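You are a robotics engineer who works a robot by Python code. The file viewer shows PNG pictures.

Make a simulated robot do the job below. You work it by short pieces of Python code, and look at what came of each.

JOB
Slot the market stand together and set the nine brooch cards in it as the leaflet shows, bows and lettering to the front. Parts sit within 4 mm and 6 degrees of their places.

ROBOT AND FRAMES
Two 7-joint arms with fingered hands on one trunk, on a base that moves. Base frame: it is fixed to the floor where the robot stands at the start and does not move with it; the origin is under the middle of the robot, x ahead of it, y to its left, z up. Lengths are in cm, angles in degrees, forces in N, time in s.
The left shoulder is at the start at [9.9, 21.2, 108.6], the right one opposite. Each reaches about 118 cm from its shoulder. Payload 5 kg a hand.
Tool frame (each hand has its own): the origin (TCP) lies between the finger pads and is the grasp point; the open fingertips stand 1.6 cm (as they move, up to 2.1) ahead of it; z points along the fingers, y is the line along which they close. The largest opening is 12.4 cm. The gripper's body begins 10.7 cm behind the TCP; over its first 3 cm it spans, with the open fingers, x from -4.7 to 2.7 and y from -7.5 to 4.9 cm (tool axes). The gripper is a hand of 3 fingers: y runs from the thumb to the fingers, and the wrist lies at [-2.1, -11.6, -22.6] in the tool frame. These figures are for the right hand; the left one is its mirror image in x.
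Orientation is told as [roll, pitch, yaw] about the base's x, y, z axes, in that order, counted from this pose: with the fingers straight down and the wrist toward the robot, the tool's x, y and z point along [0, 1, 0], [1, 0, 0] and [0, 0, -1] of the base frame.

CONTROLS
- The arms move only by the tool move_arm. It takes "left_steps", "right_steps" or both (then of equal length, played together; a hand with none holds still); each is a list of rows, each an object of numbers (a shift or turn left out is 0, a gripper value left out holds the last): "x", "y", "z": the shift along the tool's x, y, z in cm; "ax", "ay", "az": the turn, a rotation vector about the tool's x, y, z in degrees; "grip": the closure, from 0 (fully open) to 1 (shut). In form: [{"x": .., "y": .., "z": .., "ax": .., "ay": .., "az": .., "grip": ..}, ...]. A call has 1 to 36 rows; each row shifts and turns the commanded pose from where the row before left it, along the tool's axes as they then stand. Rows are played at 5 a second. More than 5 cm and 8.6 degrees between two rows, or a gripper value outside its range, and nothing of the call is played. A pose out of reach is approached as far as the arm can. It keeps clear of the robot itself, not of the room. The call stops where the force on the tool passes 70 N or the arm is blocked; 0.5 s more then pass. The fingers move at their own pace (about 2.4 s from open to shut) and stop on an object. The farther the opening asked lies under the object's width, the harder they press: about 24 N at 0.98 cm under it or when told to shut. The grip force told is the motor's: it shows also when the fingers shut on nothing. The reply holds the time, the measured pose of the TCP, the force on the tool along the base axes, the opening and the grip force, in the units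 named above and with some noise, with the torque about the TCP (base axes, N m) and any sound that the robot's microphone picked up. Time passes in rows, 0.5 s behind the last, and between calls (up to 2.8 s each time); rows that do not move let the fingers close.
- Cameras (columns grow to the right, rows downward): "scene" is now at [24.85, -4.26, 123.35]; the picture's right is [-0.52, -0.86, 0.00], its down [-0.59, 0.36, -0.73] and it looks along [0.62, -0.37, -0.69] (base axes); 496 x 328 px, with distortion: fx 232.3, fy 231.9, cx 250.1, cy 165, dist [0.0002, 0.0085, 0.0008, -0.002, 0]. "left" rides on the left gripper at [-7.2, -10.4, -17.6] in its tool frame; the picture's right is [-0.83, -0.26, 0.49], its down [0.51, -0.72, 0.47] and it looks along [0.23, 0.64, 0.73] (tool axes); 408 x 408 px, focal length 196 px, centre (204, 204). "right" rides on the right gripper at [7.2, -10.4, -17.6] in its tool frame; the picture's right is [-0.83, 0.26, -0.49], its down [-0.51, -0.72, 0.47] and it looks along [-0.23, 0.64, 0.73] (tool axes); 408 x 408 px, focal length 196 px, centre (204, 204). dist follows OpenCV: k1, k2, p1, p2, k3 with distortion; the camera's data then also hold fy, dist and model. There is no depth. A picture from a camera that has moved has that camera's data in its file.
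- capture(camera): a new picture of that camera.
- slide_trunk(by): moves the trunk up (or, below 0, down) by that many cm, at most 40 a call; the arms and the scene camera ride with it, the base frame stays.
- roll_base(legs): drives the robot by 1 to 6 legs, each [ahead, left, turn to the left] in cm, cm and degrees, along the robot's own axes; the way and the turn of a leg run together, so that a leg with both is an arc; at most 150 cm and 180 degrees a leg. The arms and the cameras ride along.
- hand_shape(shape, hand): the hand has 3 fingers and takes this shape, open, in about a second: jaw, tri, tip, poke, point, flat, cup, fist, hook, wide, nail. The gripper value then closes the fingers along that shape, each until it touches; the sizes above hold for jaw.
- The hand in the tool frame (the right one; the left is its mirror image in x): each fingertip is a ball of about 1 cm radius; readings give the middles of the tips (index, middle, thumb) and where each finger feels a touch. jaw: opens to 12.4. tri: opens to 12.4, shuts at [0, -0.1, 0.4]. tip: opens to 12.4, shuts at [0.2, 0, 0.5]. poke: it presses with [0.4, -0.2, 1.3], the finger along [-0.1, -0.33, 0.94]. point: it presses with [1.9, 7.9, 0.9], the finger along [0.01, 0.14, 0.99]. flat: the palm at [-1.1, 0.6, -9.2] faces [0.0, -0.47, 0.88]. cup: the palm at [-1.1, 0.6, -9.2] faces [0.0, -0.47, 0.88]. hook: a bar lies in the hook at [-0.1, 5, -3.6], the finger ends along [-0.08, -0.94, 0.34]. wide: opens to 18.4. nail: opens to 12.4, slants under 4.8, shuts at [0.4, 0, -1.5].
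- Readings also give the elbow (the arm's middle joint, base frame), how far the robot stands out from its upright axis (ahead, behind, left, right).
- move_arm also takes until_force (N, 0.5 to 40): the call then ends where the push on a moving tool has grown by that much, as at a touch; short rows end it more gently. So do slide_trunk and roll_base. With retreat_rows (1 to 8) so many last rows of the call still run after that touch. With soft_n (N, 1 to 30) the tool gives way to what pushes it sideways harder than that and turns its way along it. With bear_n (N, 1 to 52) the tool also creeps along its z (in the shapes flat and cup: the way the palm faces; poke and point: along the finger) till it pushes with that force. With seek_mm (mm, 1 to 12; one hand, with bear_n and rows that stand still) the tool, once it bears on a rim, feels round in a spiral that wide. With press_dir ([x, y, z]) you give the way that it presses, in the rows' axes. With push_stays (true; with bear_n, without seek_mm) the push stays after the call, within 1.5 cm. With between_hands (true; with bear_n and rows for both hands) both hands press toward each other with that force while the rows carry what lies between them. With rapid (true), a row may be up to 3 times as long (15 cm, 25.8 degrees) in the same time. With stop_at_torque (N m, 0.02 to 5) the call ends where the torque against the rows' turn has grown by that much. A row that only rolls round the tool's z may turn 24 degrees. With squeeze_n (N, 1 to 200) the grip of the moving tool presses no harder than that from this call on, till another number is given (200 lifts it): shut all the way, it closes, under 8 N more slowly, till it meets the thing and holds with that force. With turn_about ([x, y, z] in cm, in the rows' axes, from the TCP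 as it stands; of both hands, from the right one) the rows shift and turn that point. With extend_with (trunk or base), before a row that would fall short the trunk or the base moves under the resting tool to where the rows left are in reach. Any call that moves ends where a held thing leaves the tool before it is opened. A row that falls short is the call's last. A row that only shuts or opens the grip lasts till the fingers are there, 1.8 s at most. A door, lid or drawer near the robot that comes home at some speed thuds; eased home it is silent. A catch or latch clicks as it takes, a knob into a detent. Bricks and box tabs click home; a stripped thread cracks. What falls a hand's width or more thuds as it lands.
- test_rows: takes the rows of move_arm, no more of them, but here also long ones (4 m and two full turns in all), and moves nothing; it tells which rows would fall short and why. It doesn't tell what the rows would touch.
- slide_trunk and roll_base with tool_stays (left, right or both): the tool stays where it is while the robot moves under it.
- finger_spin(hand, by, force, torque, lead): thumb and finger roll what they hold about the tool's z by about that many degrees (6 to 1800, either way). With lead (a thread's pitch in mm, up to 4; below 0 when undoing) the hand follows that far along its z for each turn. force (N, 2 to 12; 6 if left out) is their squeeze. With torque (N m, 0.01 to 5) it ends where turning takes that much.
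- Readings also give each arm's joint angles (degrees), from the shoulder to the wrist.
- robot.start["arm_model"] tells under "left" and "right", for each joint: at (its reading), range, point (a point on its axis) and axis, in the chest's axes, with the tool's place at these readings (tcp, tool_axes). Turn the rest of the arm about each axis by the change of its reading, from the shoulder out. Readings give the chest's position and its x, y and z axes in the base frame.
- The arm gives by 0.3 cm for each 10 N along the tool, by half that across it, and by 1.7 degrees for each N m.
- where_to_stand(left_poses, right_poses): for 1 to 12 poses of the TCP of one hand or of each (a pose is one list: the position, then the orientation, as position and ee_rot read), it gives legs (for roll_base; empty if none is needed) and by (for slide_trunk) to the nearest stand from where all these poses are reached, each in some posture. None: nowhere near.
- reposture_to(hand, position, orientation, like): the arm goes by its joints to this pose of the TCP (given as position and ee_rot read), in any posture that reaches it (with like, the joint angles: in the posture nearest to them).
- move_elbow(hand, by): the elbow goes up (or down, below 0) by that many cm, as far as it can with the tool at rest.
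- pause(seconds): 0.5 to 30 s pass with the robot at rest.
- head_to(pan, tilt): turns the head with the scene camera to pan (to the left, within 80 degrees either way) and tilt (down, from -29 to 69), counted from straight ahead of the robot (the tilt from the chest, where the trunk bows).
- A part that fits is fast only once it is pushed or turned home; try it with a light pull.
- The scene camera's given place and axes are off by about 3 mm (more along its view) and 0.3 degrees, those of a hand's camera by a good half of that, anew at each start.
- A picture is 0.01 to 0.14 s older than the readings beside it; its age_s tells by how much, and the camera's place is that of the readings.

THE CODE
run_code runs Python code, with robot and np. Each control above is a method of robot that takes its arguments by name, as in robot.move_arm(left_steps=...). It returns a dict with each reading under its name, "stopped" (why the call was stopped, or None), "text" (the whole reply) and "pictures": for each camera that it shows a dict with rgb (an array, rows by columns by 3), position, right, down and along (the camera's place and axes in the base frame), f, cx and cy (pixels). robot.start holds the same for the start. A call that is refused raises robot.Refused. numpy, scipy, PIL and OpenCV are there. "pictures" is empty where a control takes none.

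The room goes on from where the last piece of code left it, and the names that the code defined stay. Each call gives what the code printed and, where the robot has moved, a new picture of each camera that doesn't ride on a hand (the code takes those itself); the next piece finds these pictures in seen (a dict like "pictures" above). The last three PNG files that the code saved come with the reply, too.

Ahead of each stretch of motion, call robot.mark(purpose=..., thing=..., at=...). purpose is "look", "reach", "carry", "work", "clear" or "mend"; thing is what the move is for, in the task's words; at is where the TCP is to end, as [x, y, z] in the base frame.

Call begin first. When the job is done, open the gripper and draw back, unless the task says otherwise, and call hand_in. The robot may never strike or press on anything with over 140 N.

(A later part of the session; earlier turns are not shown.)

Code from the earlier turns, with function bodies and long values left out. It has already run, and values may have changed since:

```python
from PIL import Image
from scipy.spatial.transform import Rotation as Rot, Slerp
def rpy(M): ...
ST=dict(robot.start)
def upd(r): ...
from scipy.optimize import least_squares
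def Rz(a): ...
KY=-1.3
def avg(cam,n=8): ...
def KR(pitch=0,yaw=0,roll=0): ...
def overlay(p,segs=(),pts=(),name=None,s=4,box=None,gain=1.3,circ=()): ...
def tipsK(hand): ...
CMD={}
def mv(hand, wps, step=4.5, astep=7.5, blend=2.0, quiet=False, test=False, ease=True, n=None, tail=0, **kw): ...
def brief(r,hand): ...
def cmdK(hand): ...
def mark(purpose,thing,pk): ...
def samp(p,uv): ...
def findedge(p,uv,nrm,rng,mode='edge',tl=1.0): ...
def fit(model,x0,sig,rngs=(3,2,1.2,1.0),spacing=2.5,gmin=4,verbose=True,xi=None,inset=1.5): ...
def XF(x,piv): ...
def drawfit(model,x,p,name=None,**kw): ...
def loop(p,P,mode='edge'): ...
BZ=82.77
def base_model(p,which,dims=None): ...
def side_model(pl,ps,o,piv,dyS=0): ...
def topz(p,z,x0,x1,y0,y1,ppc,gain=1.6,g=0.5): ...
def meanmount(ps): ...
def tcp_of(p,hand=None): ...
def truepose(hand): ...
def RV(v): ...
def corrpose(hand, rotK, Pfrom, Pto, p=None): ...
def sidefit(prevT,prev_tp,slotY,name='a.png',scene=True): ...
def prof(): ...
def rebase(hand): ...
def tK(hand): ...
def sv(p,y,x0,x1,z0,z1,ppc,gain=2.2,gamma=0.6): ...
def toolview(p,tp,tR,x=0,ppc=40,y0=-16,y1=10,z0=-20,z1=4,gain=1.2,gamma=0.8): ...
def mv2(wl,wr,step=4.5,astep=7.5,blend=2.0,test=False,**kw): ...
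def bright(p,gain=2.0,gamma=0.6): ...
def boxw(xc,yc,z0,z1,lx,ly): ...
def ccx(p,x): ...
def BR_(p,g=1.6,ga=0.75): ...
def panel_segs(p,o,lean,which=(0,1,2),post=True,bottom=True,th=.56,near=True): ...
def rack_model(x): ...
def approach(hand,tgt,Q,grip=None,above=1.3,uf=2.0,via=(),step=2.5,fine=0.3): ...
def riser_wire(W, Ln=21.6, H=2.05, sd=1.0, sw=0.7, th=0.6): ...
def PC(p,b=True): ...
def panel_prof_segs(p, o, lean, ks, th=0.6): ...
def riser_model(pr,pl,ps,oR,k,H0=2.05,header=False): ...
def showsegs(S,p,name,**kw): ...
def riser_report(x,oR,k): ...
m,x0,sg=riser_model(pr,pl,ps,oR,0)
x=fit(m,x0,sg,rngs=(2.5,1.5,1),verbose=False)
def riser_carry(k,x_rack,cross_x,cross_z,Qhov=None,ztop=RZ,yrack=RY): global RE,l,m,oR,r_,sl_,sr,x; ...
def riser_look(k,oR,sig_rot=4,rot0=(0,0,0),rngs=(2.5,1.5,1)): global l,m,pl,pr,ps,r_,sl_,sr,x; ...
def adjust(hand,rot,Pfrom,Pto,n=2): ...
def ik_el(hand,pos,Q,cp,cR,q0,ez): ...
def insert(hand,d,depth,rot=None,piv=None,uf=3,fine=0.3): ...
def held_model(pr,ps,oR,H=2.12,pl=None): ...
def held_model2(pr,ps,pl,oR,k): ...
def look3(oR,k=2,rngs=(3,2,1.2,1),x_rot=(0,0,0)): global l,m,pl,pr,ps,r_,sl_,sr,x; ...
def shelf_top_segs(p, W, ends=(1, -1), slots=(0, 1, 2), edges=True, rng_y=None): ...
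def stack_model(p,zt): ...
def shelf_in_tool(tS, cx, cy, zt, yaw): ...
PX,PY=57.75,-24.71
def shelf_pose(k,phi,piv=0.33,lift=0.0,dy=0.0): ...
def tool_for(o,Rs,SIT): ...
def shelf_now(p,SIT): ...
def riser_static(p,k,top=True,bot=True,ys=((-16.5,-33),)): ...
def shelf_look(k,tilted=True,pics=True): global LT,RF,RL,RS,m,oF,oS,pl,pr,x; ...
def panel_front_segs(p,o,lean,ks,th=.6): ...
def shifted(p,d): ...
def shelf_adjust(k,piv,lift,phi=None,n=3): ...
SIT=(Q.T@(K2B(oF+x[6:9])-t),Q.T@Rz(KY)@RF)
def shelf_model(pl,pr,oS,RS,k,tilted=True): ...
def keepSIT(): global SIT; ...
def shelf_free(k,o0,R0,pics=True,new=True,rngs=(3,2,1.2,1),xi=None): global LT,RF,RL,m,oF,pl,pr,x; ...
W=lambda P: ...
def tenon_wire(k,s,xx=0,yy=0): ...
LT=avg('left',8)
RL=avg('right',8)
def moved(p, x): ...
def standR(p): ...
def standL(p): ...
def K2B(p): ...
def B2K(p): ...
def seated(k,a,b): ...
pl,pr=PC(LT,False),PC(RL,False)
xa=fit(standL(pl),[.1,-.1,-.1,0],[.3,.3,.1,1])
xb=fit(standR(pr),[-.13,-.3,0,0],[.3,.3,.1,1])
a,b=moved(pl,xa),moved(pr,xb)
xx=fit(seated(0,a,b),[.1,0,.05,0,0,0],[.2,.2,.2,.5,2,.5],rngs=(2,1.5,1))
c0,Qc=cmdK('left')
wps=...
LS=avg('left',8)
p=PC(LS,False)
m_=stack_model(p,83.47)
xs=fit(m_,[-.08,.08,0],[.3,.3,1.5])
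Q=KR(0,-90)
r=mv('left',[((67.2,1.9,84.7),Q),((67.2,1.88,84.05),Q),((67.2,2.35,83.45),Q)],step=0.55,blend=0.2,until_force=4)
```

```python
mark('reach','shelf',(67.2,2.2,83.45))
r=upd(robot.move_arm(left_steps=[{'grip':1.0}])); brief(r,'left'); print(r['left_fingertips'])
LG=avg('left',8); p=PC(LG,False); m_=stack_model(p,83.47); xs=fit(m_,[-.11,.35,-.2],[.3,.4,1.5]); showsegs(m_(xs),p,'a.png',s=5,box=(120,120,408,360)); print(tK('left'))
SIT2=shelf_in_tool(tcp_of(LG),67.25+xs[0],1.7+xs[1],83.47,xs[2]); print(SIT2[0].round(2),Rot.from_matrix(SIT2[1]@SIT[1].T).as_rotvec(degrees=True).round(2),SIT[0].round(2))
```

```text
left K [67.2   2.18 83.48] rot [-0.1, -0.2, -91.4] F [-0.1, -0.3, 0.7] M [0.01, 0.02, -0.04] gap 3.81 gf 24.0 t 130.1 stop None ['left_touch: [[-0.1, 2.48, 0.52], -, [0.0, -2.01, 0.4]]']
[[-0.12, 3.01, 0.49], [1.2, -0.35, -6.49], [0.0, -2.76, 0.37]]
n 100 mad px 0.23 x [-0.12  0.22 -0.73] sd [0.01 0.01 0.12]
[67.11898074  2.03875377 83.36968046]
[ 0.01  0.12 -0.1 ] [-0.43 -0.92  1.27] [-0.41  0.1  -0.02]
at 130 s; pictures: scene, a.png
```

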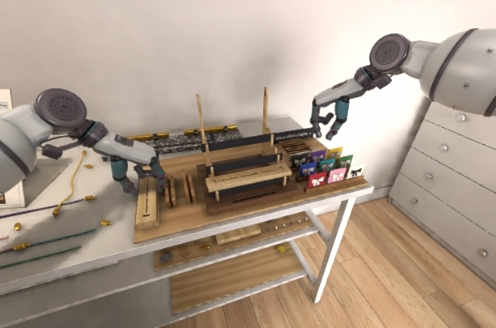

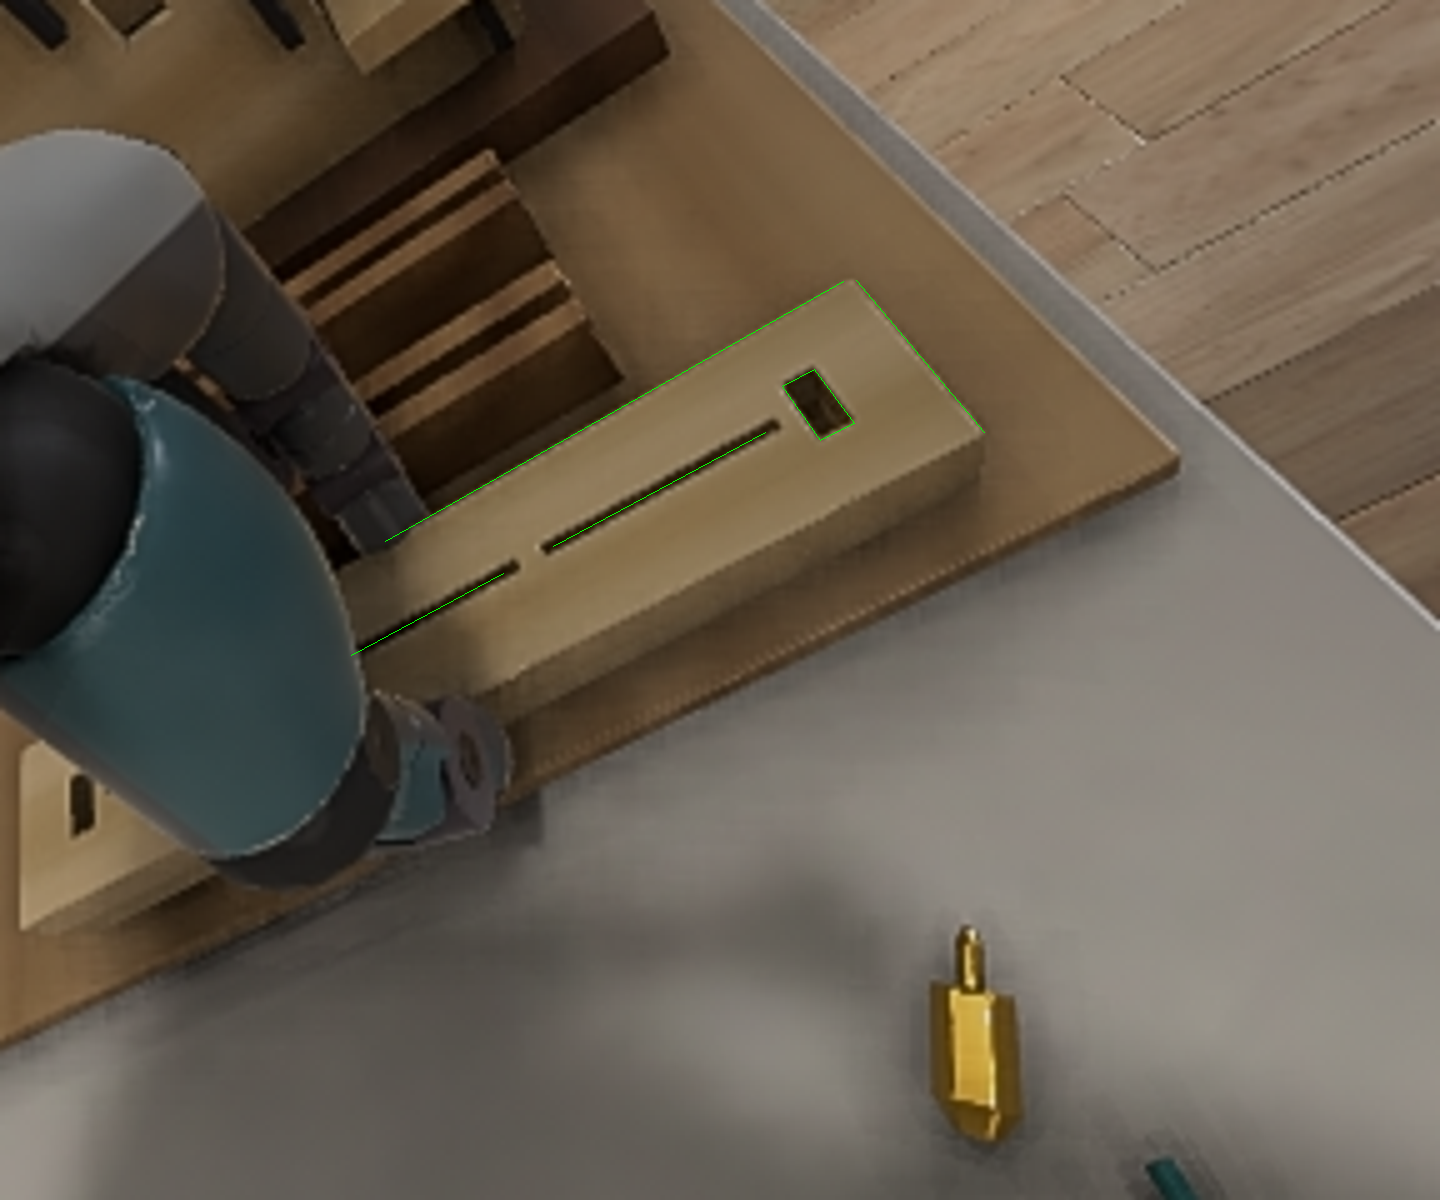

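```python
SIT=SIT2; rebase('left'); c0,Qc=cmdK('left')
oT,RT=shelf_pose(1,30,0.25,0.75); hv,QH=tool_for(oT,RT,SIT); print(hv.round(2),rpy(QH))
mark('carry','shelf',hv)
wps=[(c0+[0,0.25,1.5],Qc),(c0+[-0.5,0.4,4.5],Qc),((61.5,0,93.5),KR(-8,-45)),((59,-12,96),KR(-22,-8)),(hv+[-2.2,.5,3],QH),(hv+[-0.3,0,0.9],QH),(hv,QH)]
mv('left',wps,step=3.6,astep=7,test=True)
r=mv('left',wps,step=3.6,astep=7); print(r['left_joints'] if 'left_joints' in r else [k for k in r])
out=shelf_look(1)
```

```text
[ 64.35 -24.73  92.45] [ -0.6773185  -30.24530999  -0.41424077]
20 every row is in reach
left fingertips at the last pose, as now bent (base frame): [[67.4, -24.8, 93.5], [60.9, -23.4, 97.8], [62.3, -24.7, 90.6]]
left K [ 64.28 -24.57  92.47] rot [-0.6, -30.3, -0.3] F [0.1, 0.4, -0.8] M [-0.01, 0.01, -0.01] gap 3.75 gf 23.4 t 134.6 stop None ['left_touch: [[-0.08, 2.4, 0.48], -, [0.05, -1.92, 0.36]]']
['stopped', 'text', 'time_s', 'left_position', 'left_ee_rot', 'left_wrist_force', 'left_moment', 'left_finger_gap', 'left_grasp_force', 'left_shape', 'left_fingertips', 'left_touch', 'left_joint angles', 'left_elbow', 'right_position', 'right_ee_rot', 'right_wrist_force', 'right_moment', 'right_finger_gap', 'right_grasp_force', 'right_shape', 'right_fingertips', 'right_joint angles', 'right_elbow', "left joints allow a turn about the tool's z of", 'trunk travel left (down, up)', 'robot x, y, heading', 'stands out', 'chest position', 'chest axes', 'head pan, tilt', 'pictures']
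mad 0.15 d [ 0.21  0.02 -0.09 -0.07  0.98  0.2 ] cams [-0.11 -0.03  0.01 -0.15 -0.32  0.02] dims [ 4.5  22.96  1.05  1.47  0.7 ] pan [ 0.05 -0.02  0.03  0.05 -0.19]
rot [-28.98  -0.06   0.29]
side 1 front lower edge [0.29 0.23 0.57] mortise [2.26 0.24 1.66]
side -1 front lower edge [0.4  0.16 0.59] mortise [2.37 0.17 1.68]
at 135 s; pictures: scene, a.png, b.png
```

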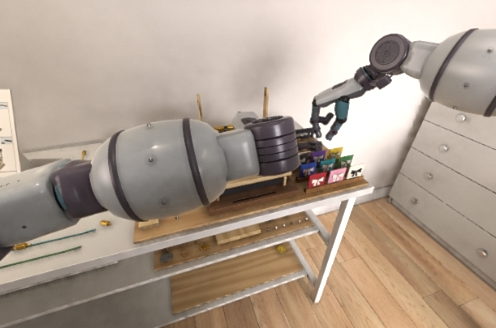

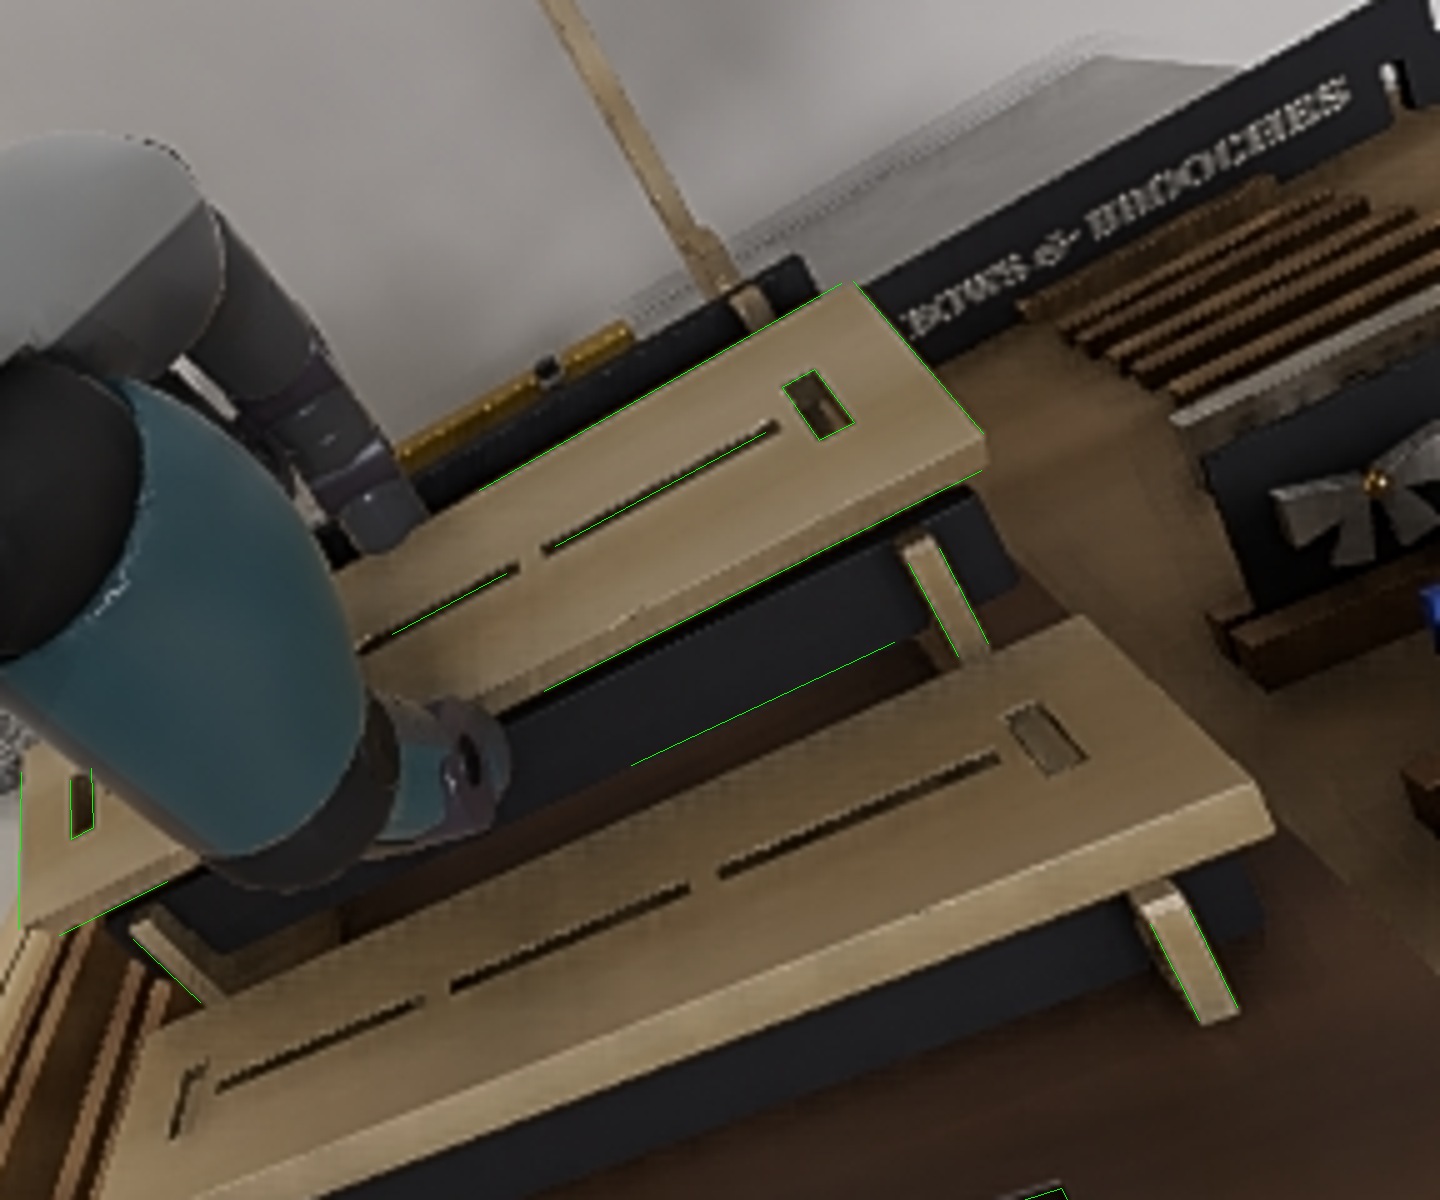

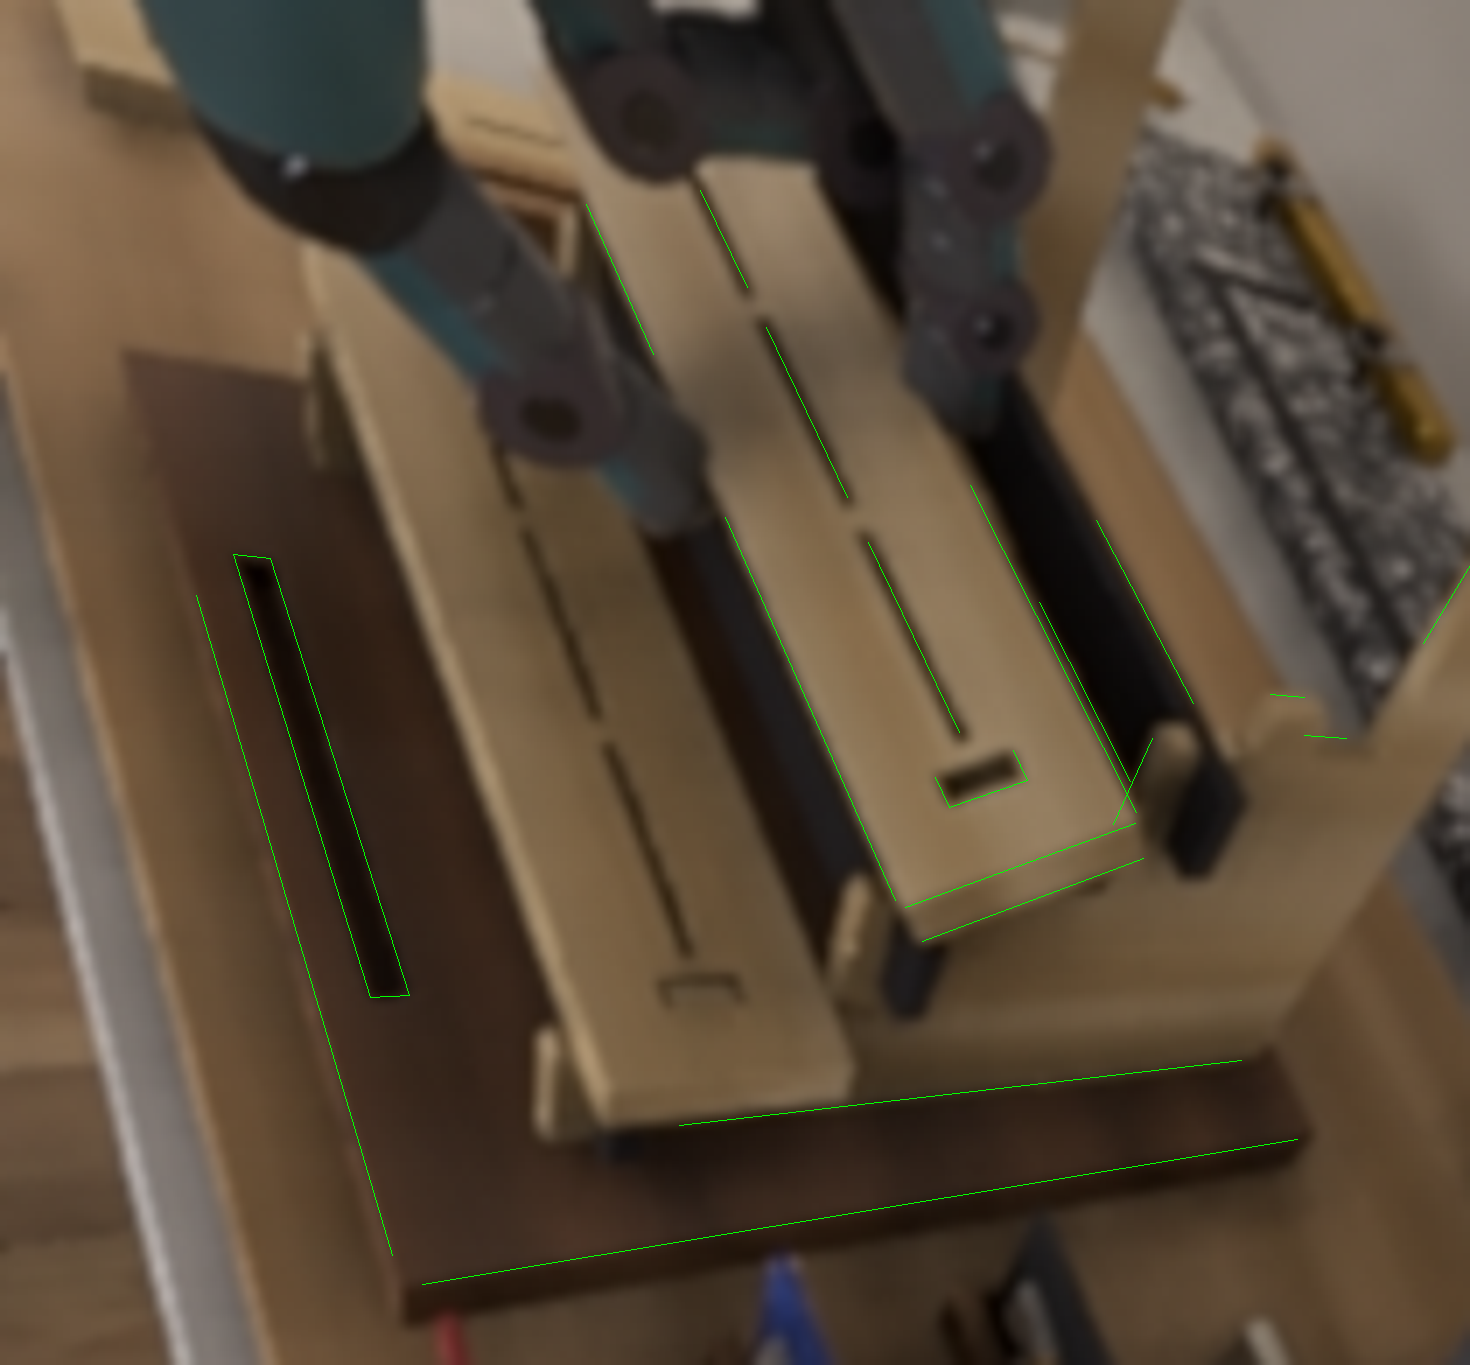

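```python
shelf_model1=shelf_model
def low_segs(p,k,dx,dy,dz,cam):
    o=np.array([PX+5*k+2.5+dx,PY+dy,BZ+3+4*k+1.1+dz]); W=lambda P:np.array(P,float)+o; h=2.24; e=11.5
    S=[(p,W((0,6*i-2.4,0)),W((0,6*i+2.4,0)),'dark') for i in ((-1,0,1) if cam=='l' else (-1,))]
    if cam=='l': S+=[(p,W((h-.1,-e,0)),W((-h+.1,-e,0))),(p,W((h-.1,e,0)),W((-h+.1,e,0))),(p,W((h,-e+.3,0)),W((h,e-.3,0))),(p,W((-h,-e+.3,-1.1)),W((-h,e-.3,-1.1)))]
    else: S+=[(p,W((-h,-8,-1.1)),W((-h,2,-1.1))),(p,W((-h+.1,-e,-1.1)),W((0,-e,-1.1)))]
    return S
def shelf_model(pl,pr,oS,RS,k,tilted=True):
    m0,x0,sg=shelf_model1(pl,pr,oS,RS,k,tilted)
    def m(x):
        S=m0(x)
        if k>0:
            dy=(x[18]+x[20])/2+x[23]+(4*k-1)*np.tan(np.radians(x[21]))
            S+=low_segs(shifted(pl,x[6:9]),k-1,x[22],dy,x[24],'l')+low_segs(shifted(pr,x[9:12]),k-1,x[22],dy,x[24],'r')
        return S
    return m,np.r_[x0,.11,0,.1],np.r_[sg,.05,.02,.1]
out=shelf_look(1); print(x[22:].round(2))
```

```text
mad 0.15 d [ 0.2  -0.01 -0.02 -0.    0.88  0.26] cams [-0.07 -0.01 -0.08 -0.16 -0.29 -0.04] dims [ 4.5  22.98  1.07  1.47  0.7 ] pan [ 0.04 -0.01  0.02  0.03 -0.27  0.21  0.02  0.11]
rot [-29.08   0.01   0.35]
side 1 front lower edge [0.28 0.21 0.65] mortise [2.25 0.22 1.74]
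side -1 front lower edge [0.42 0.17 0.65] mortise [2.39 0.18 1.74]
[0.21 0.02 0.11]
at 135 s; pictures: a.png, b.png
```

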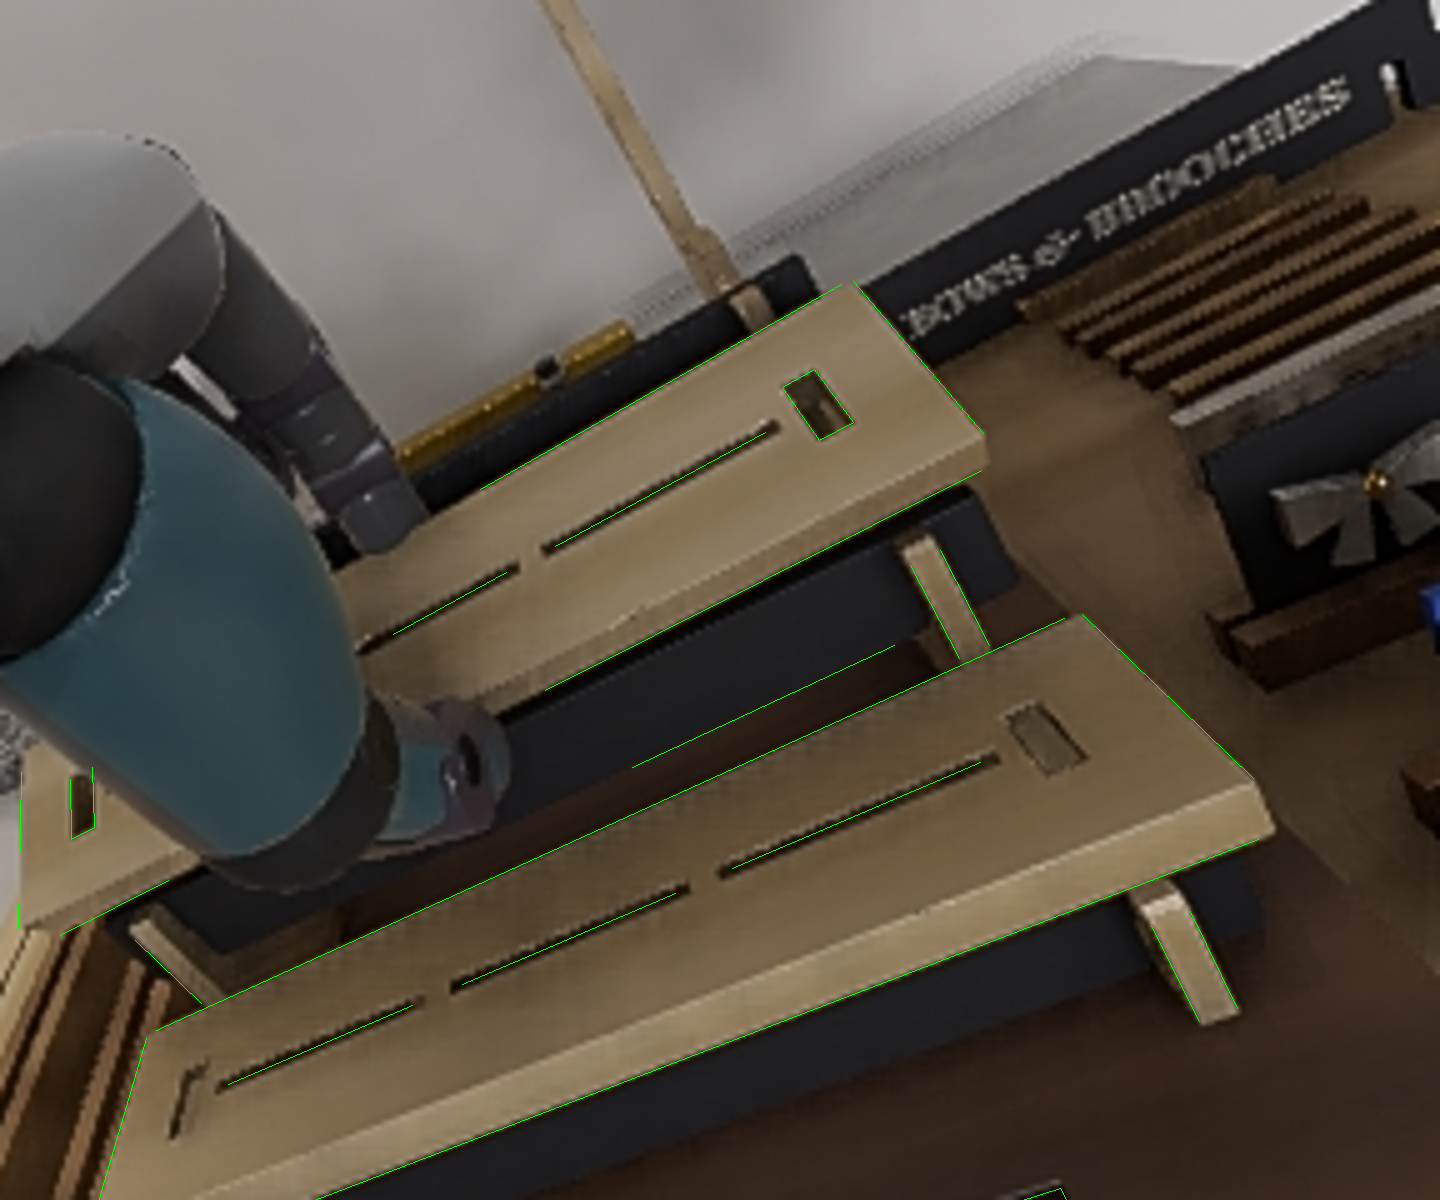

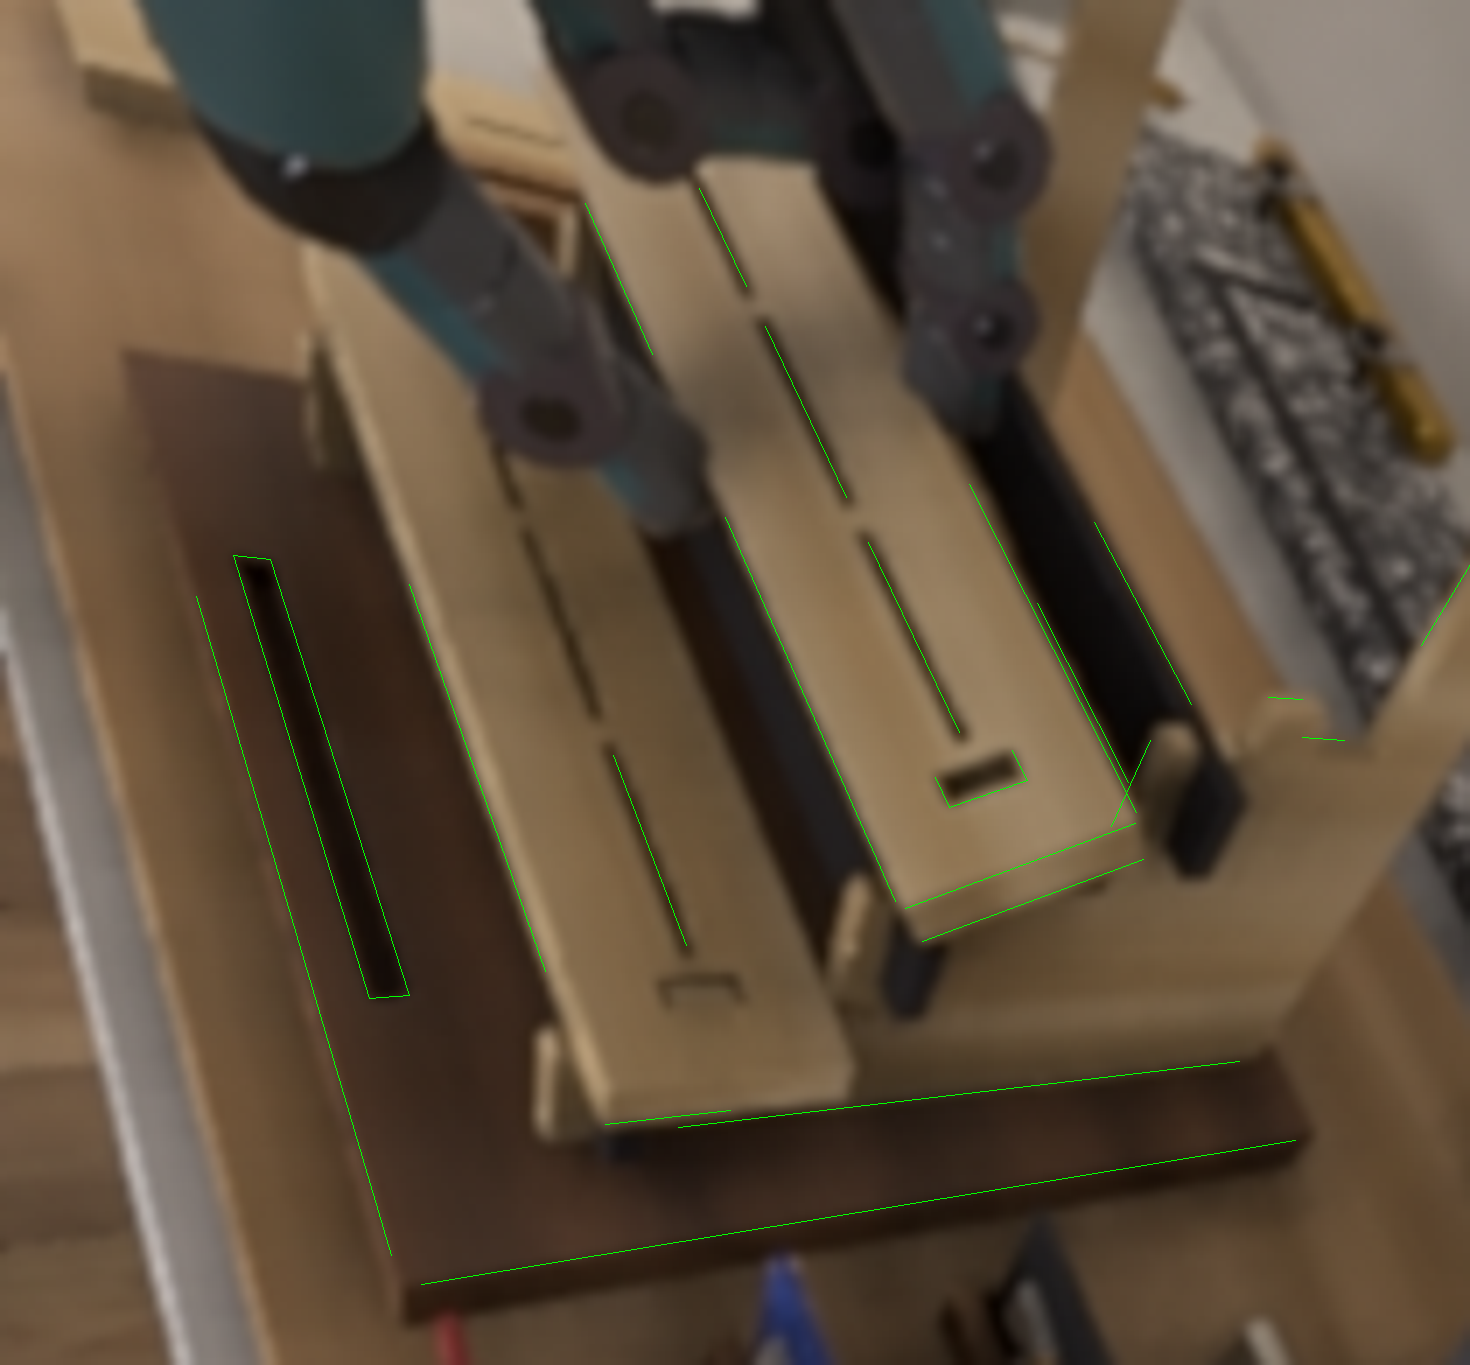

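```python
keepSIT()
r=shelf_adjust(1,0.39,0.42,phi=29.8,n=2); brief(r,'left')
out=shelf_look(1,pics=False); print(x[22:].round(2))
```

```text
rot [-0.   -0.72 -0.35] shift [ 0.04 -0.19 -0.23]
left K [ 64.37 -24.9   92.2 ] rot [-0.4, -31.3, -0.9] F [-0.1, 0.0, 0.3] M [0.0, 0.01, -0.05] gap 3.75 gf 24.6 t 135.4 stop None ['left_touch: [[-0.21, 2.43, 0.55], -, [-0.06, -1.94, 0.43]]']
mad 0.14 d [ 0.    0.05 -0.04 -0.97  0.24  0.68] cams [-0.01 -0.09  0.04 -0.14 -0.3  -0.02] dims [ 4.5  22.99  1.06  1.47  0.7 ] pan [ 0.05 -0.01  0.01  0.02 -0.23  0.21  0.02  0.09]
rot [-30.13  -0.81   0.67]
side 1 front lower edge [ 0.35 -0.18  0.18] mortise [ 2.3  -0.14  1.3 ]
side -1 front lower edge [ 0.61 -0.21  0.44] mortise [ 2.56 -0.17  1.57]
[0.21 0.02 0.09]
at 135 s; pictures: scene
```

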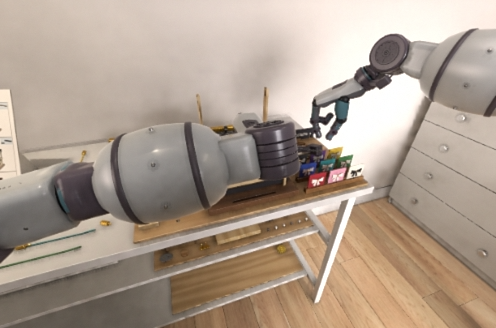

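```python
t=robot.test_rows(left_steps=[{}]); print(t)
for i in range(3): print(robot.test_rows(left_steps=[{}])['text'])
print(truepose('left')[0].round(2), [ (truepose('left')[0]+truepose('left')[1]@np.array(q)).round(2) for q in ST['left_fingertips']])
```

```text
{'stopped': None, 'text': 'every row is in reach\nleft fingertips at the last pose, as now bent (base frame): [[67.4, -25.0, 93.3], [60.7, -23.6, 98.2], [62.4, -24.9, 90.4]]', 'every row is in reach': '', 'left fingertips at the last pose, as now bent (base frame)': [[67.4, -25.0, 93.3], [60.7, -23.6, 98.2], [62.4, -24.9, 90.4]], 'pictures': {}}
every row is in reach
left fingertips at the last pose, as now bent (base frame): [[67.4, -25.0, 93.3], [60.7, -23.6, 98.2], [62.4, -24.9, 90.4]]
every row is in reach
left fingertips at the last pose, as now bent (base frame): [[67.4, -25.0, 93.3], [60.7, -23.6, 98.2], [62.4, -24.9, 90.4]]
every row is in reach
left fingertips at the last pose, as now bent (base frame): [[67.4, -25.0, 93.3], [60.7, -23.6, 98.2], [62.4, -24.9, 90.4]]
[ 64.64 -24.91  92.15] [array([ 67.46, -25.07,  93.31]), array([ 60.75, -23.62,  98.07]), array([ 62.47, -25.  ,  90.24])]
at 135 s; pictures: scene
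```

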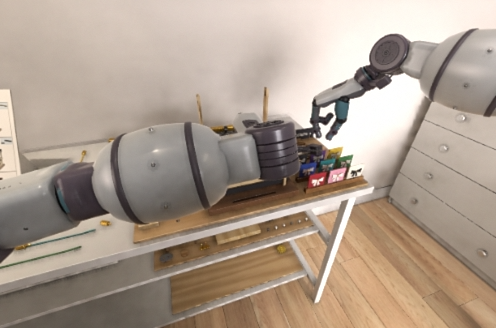

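```python
import time
def icmd(hand,N=16,verbose=False):
    rg=np.random.default_rng(1); D=[]; t0,Q0=truepose(hand)
    for i in range(N):
        d=rg.uniform(-6,6,3); d[2]=-abs(d[2]); w=rg.uniform(-1,1,3)*[22,22,35]
        t=robot.test_rows(**{hand+'_steps':[dict(x=float(d[0]),y=float(d[1]),z=float(d[2]),ax=float(w[0]),ay=float(w[1]),az=float(w[2]))]})
        k=[k for k in t if 'fingertips at the last' in k]
        if k: D.append((d,RV(w),np.array(t[k[0]],float),'every row is in reach' in t['text']))
    def f(z):
        Q=RV(z[3:6])@Q0; tips=z[6:].reshape(3,3)
        return np.concatenate([(t0+z[:3]+Q@d+(tips@Rr.T)@Q.T-P).ravel() for d,Rr,P,ok in D])
    s=least_squares(f,np.r_[np.zeros(6),np.array(ST[hand+'_fingertips']).ravel()],loss='soft_l1',f_scale=.06)
    if verbose: print('n',len(D),sum(q[3] for q in D),'rms',np.sqrt(np.mean(s.fun**2)).round(3),'cmd-true',s.x[:6].round(2),'tips',s.x[6:].round(2))
    return t0+s.x[:3],RV(s.x[3:6])@Q0
t_=time.time(); icmd('left',16,True); print(time.time()-t_); icmd('right',16,True); print(ST['time_s'])
```

```text
n 16 16 rms 0.027 cmd-true [-0.1   0.02  0.02 -0.06  0.41 -0.14] tips [-0.07  3.02  0.52  1.21 -0.17 -7.1  -0.08 -2.78  0.4 ]
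1.6778013706207275
n 16 16 rms 0.026 cmd-true [ 0.11  0.12 -0.04  0.04 -0.22  0.16] tips [ 0.29  1.41  0.5  -1.32 -0.39 -5.7  -0.01 -1.59  0.38]
135.4
at 135 s; pictures: scene
```

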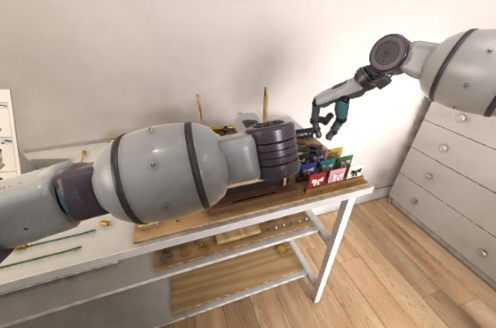

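```python
showsegs(m(x),pl,'a.png',s=5,box=(120,120,408,360)); showsegs(m(x),pr,'b.png',s=7,box=(0,20,210,215))
A=overlay(PC(LG,False),s=5,box=(120,160,340,320),gain=1.3).astype(int); B=overlay(PC(LT,False),s=5,box=(120,160,340,320),gain=1.3).astype(int)
Image.fromarray(np.dstack([A[...,1],B[...,1],B[...,1]]).astype(np.uint8)).save('c.png')
```

```text
at 135 s; pictures: a.png, b.png, c.png
```

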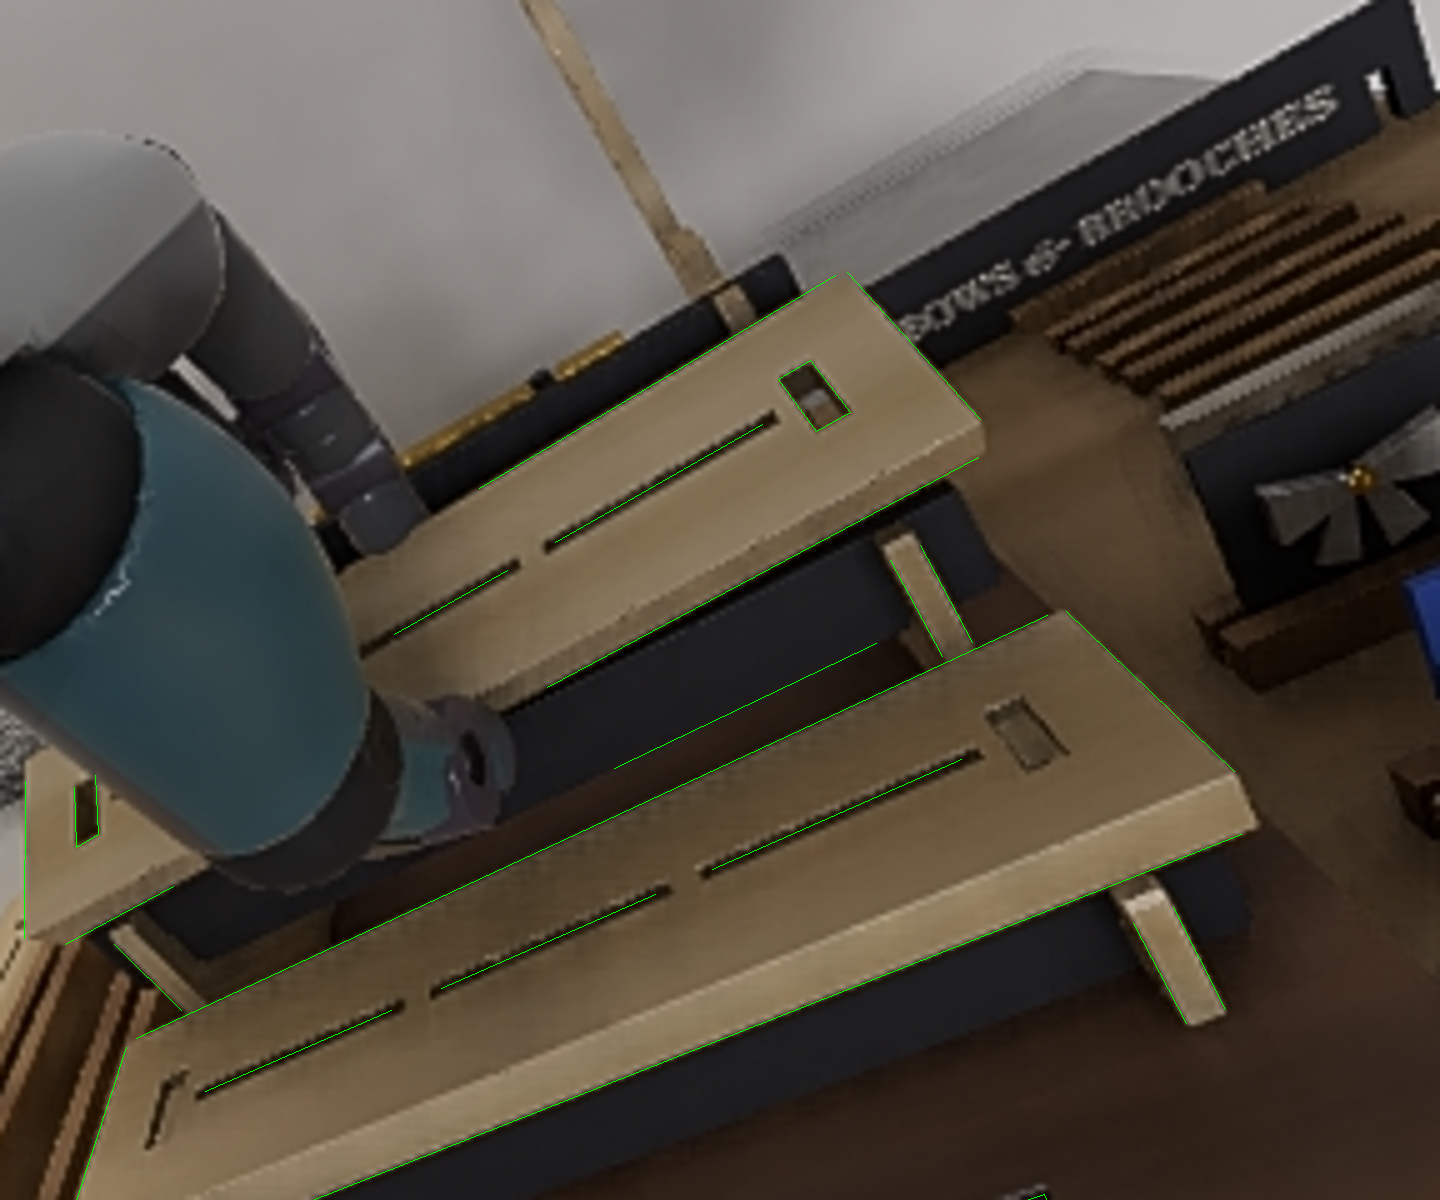

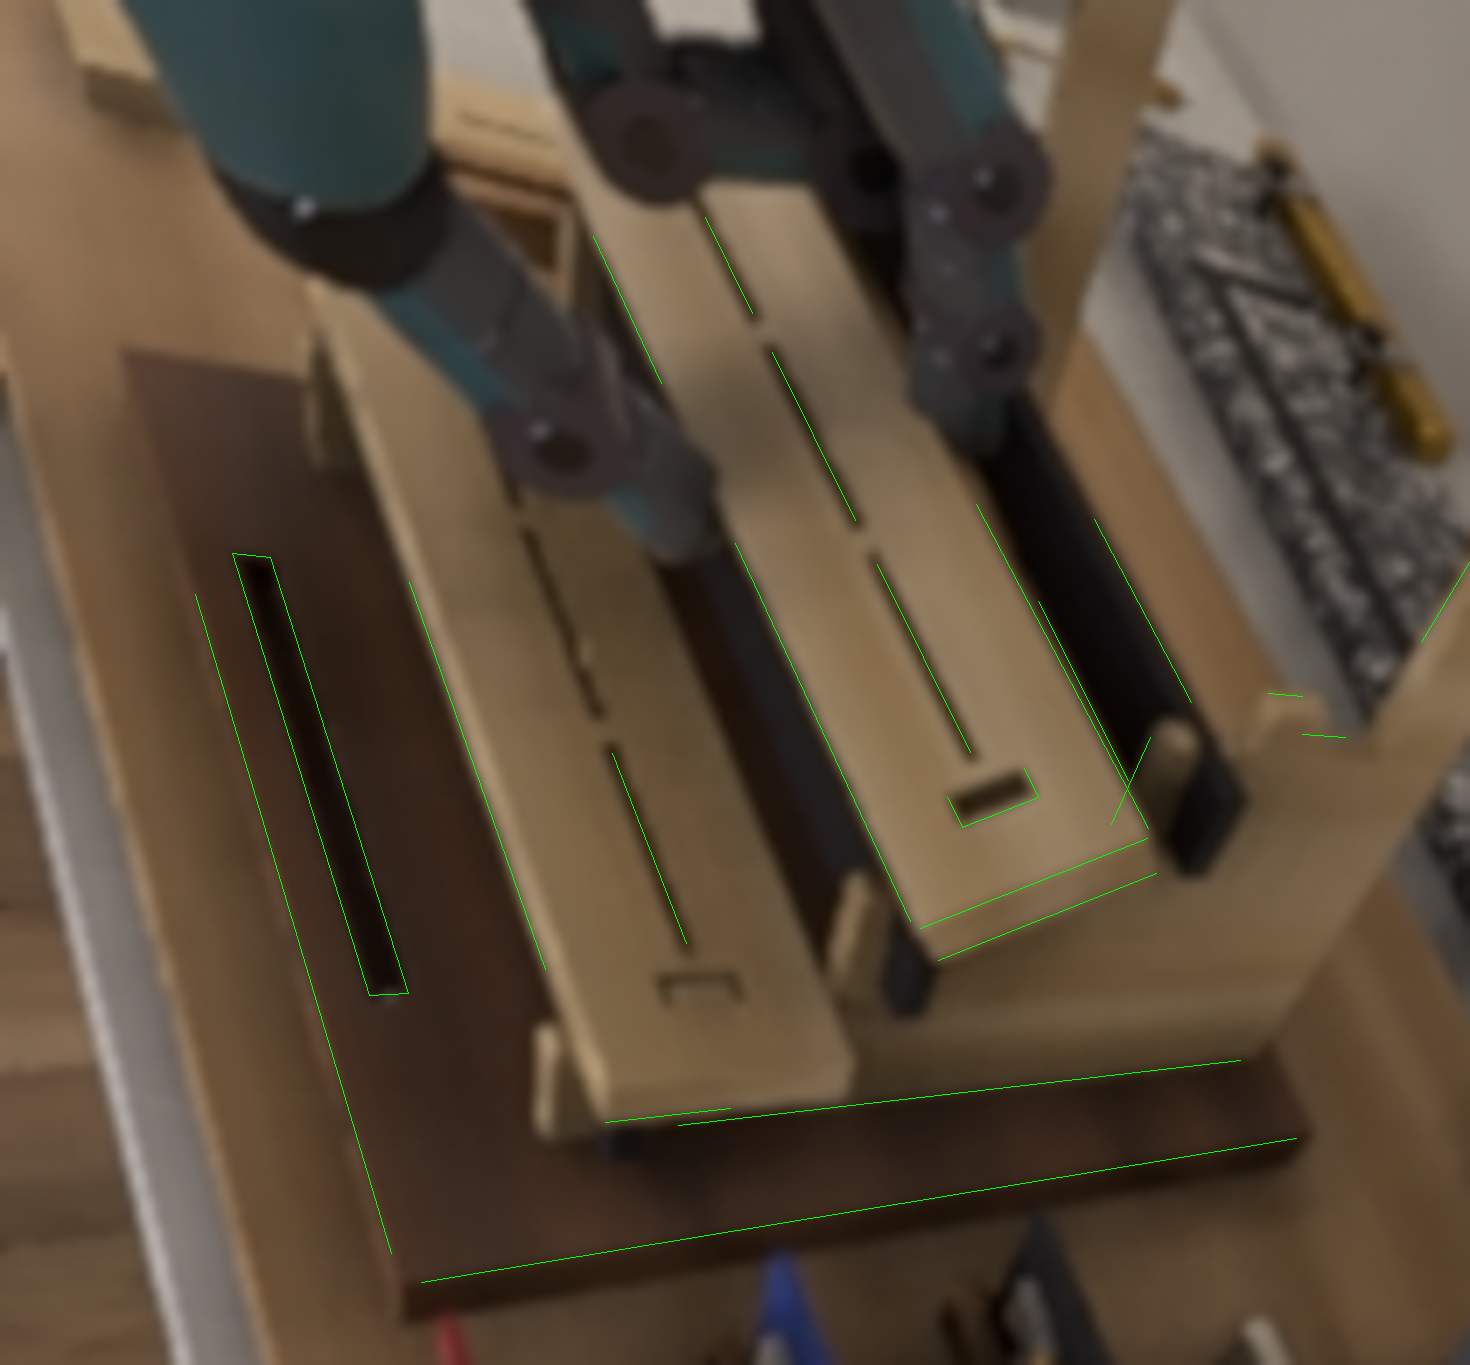

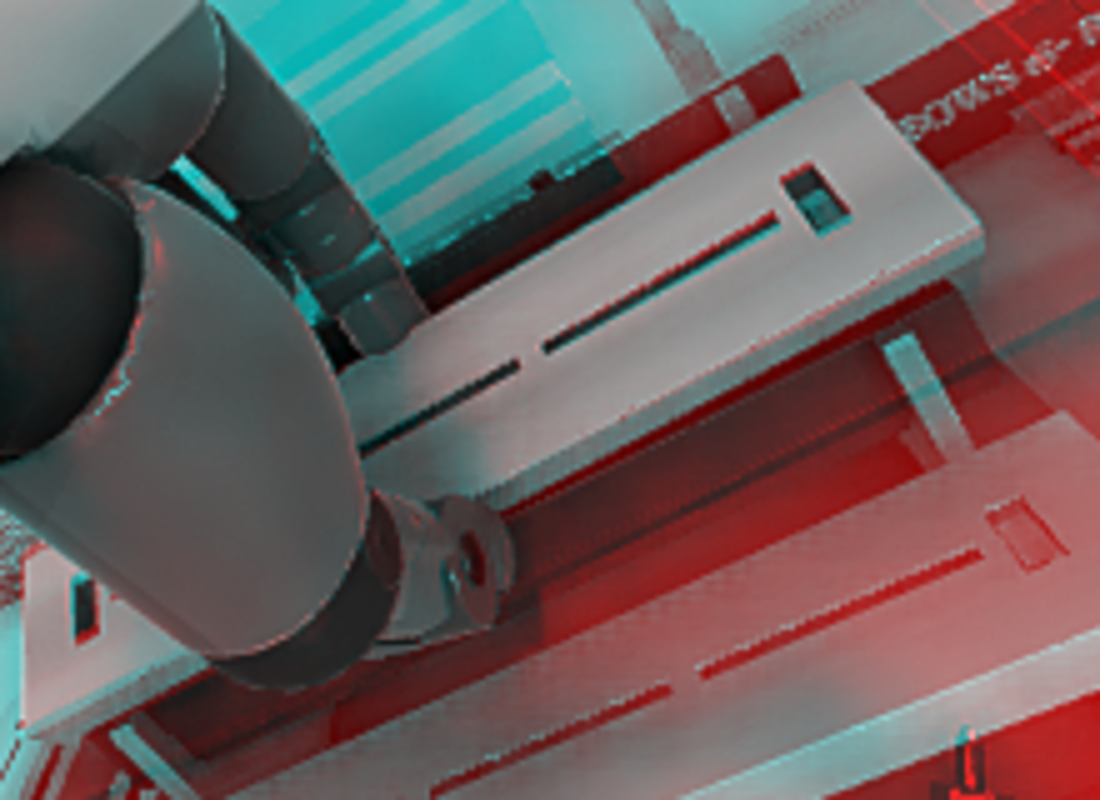

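```python
def sync(hand,N=12): CMD[hand]=icmd(hand,N)
def adjust(hand,rot,Pfrom,Pto,n=2,keep=0.35):
    # keep: share of the present lag (commanded minus true) that is expected to stay
    sync(hand); pc,Qc=CMD[hand]; t,Q=truepose(hand); Rr=RV(rot); pk=np.array(Pto)+Rr@(B2K(t)-np.array(Pfrom))
    lag=B2K(pc)-B2K(t); lw=Rot.from_matrix(Qc@Q.T).as_rotvec(degrees=True); print('lag',lag.round(2),lw.round(2))
    return mv(hand,[(pk+keep*lag,RV(0.7*lw)@Rz(KY)@Rr@Rz(-KY)@Q)],step=1.0,n=n,quiet=True)
keepSIT()
r=shelf_adjust(1,0.40,0.36,n=2); brief(r,'left')
out=shelf_look(1,pics=False); print(x[22:].round(2))
```

```text
rot [ 0.81  0.   -0.67] shift [-0.08  0.19  0.05]
lag [-0.11  0.02  0.05] [-0.06  0.43 -0.06]
left K [ 64.51 -24.77  92.15] rot [0.5, -31.1, -1.8] F [-0.3, 0.1, 0.0] M [-0.01, 0.03, 0.02] gap 3.75 gf 24.1 t 136.3 stop None ['left_touch: [[-0.1, 2.45, 0.5], -, [-0.1, -1.9, 0.43]]']
mad 0.15 d [-0.04  0.09 -0.03 -0.01 -0.01  0.1 ] cams [ 0.01 -0.1   0.04 -0.15 -0.33  0.03] dims [ 4.5  22.96  1.05  1.47  0.7 ] pan [ 0.05 -0.01  0.01  0.03 -0.23  0.2   0.02  0.09]
rot [-29.82  -0.16   0.18]
side 1 front lower edge [0.43 0.01 0.38] mortise [2.38 0.02 1.5 ]
side -1 front lower edge [ 0.54 -0.03  0.43] mortise [ 2.49 -0.02  1.55]
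[0.2  0.02 0.09]
at 136 s; pictures: scene
```

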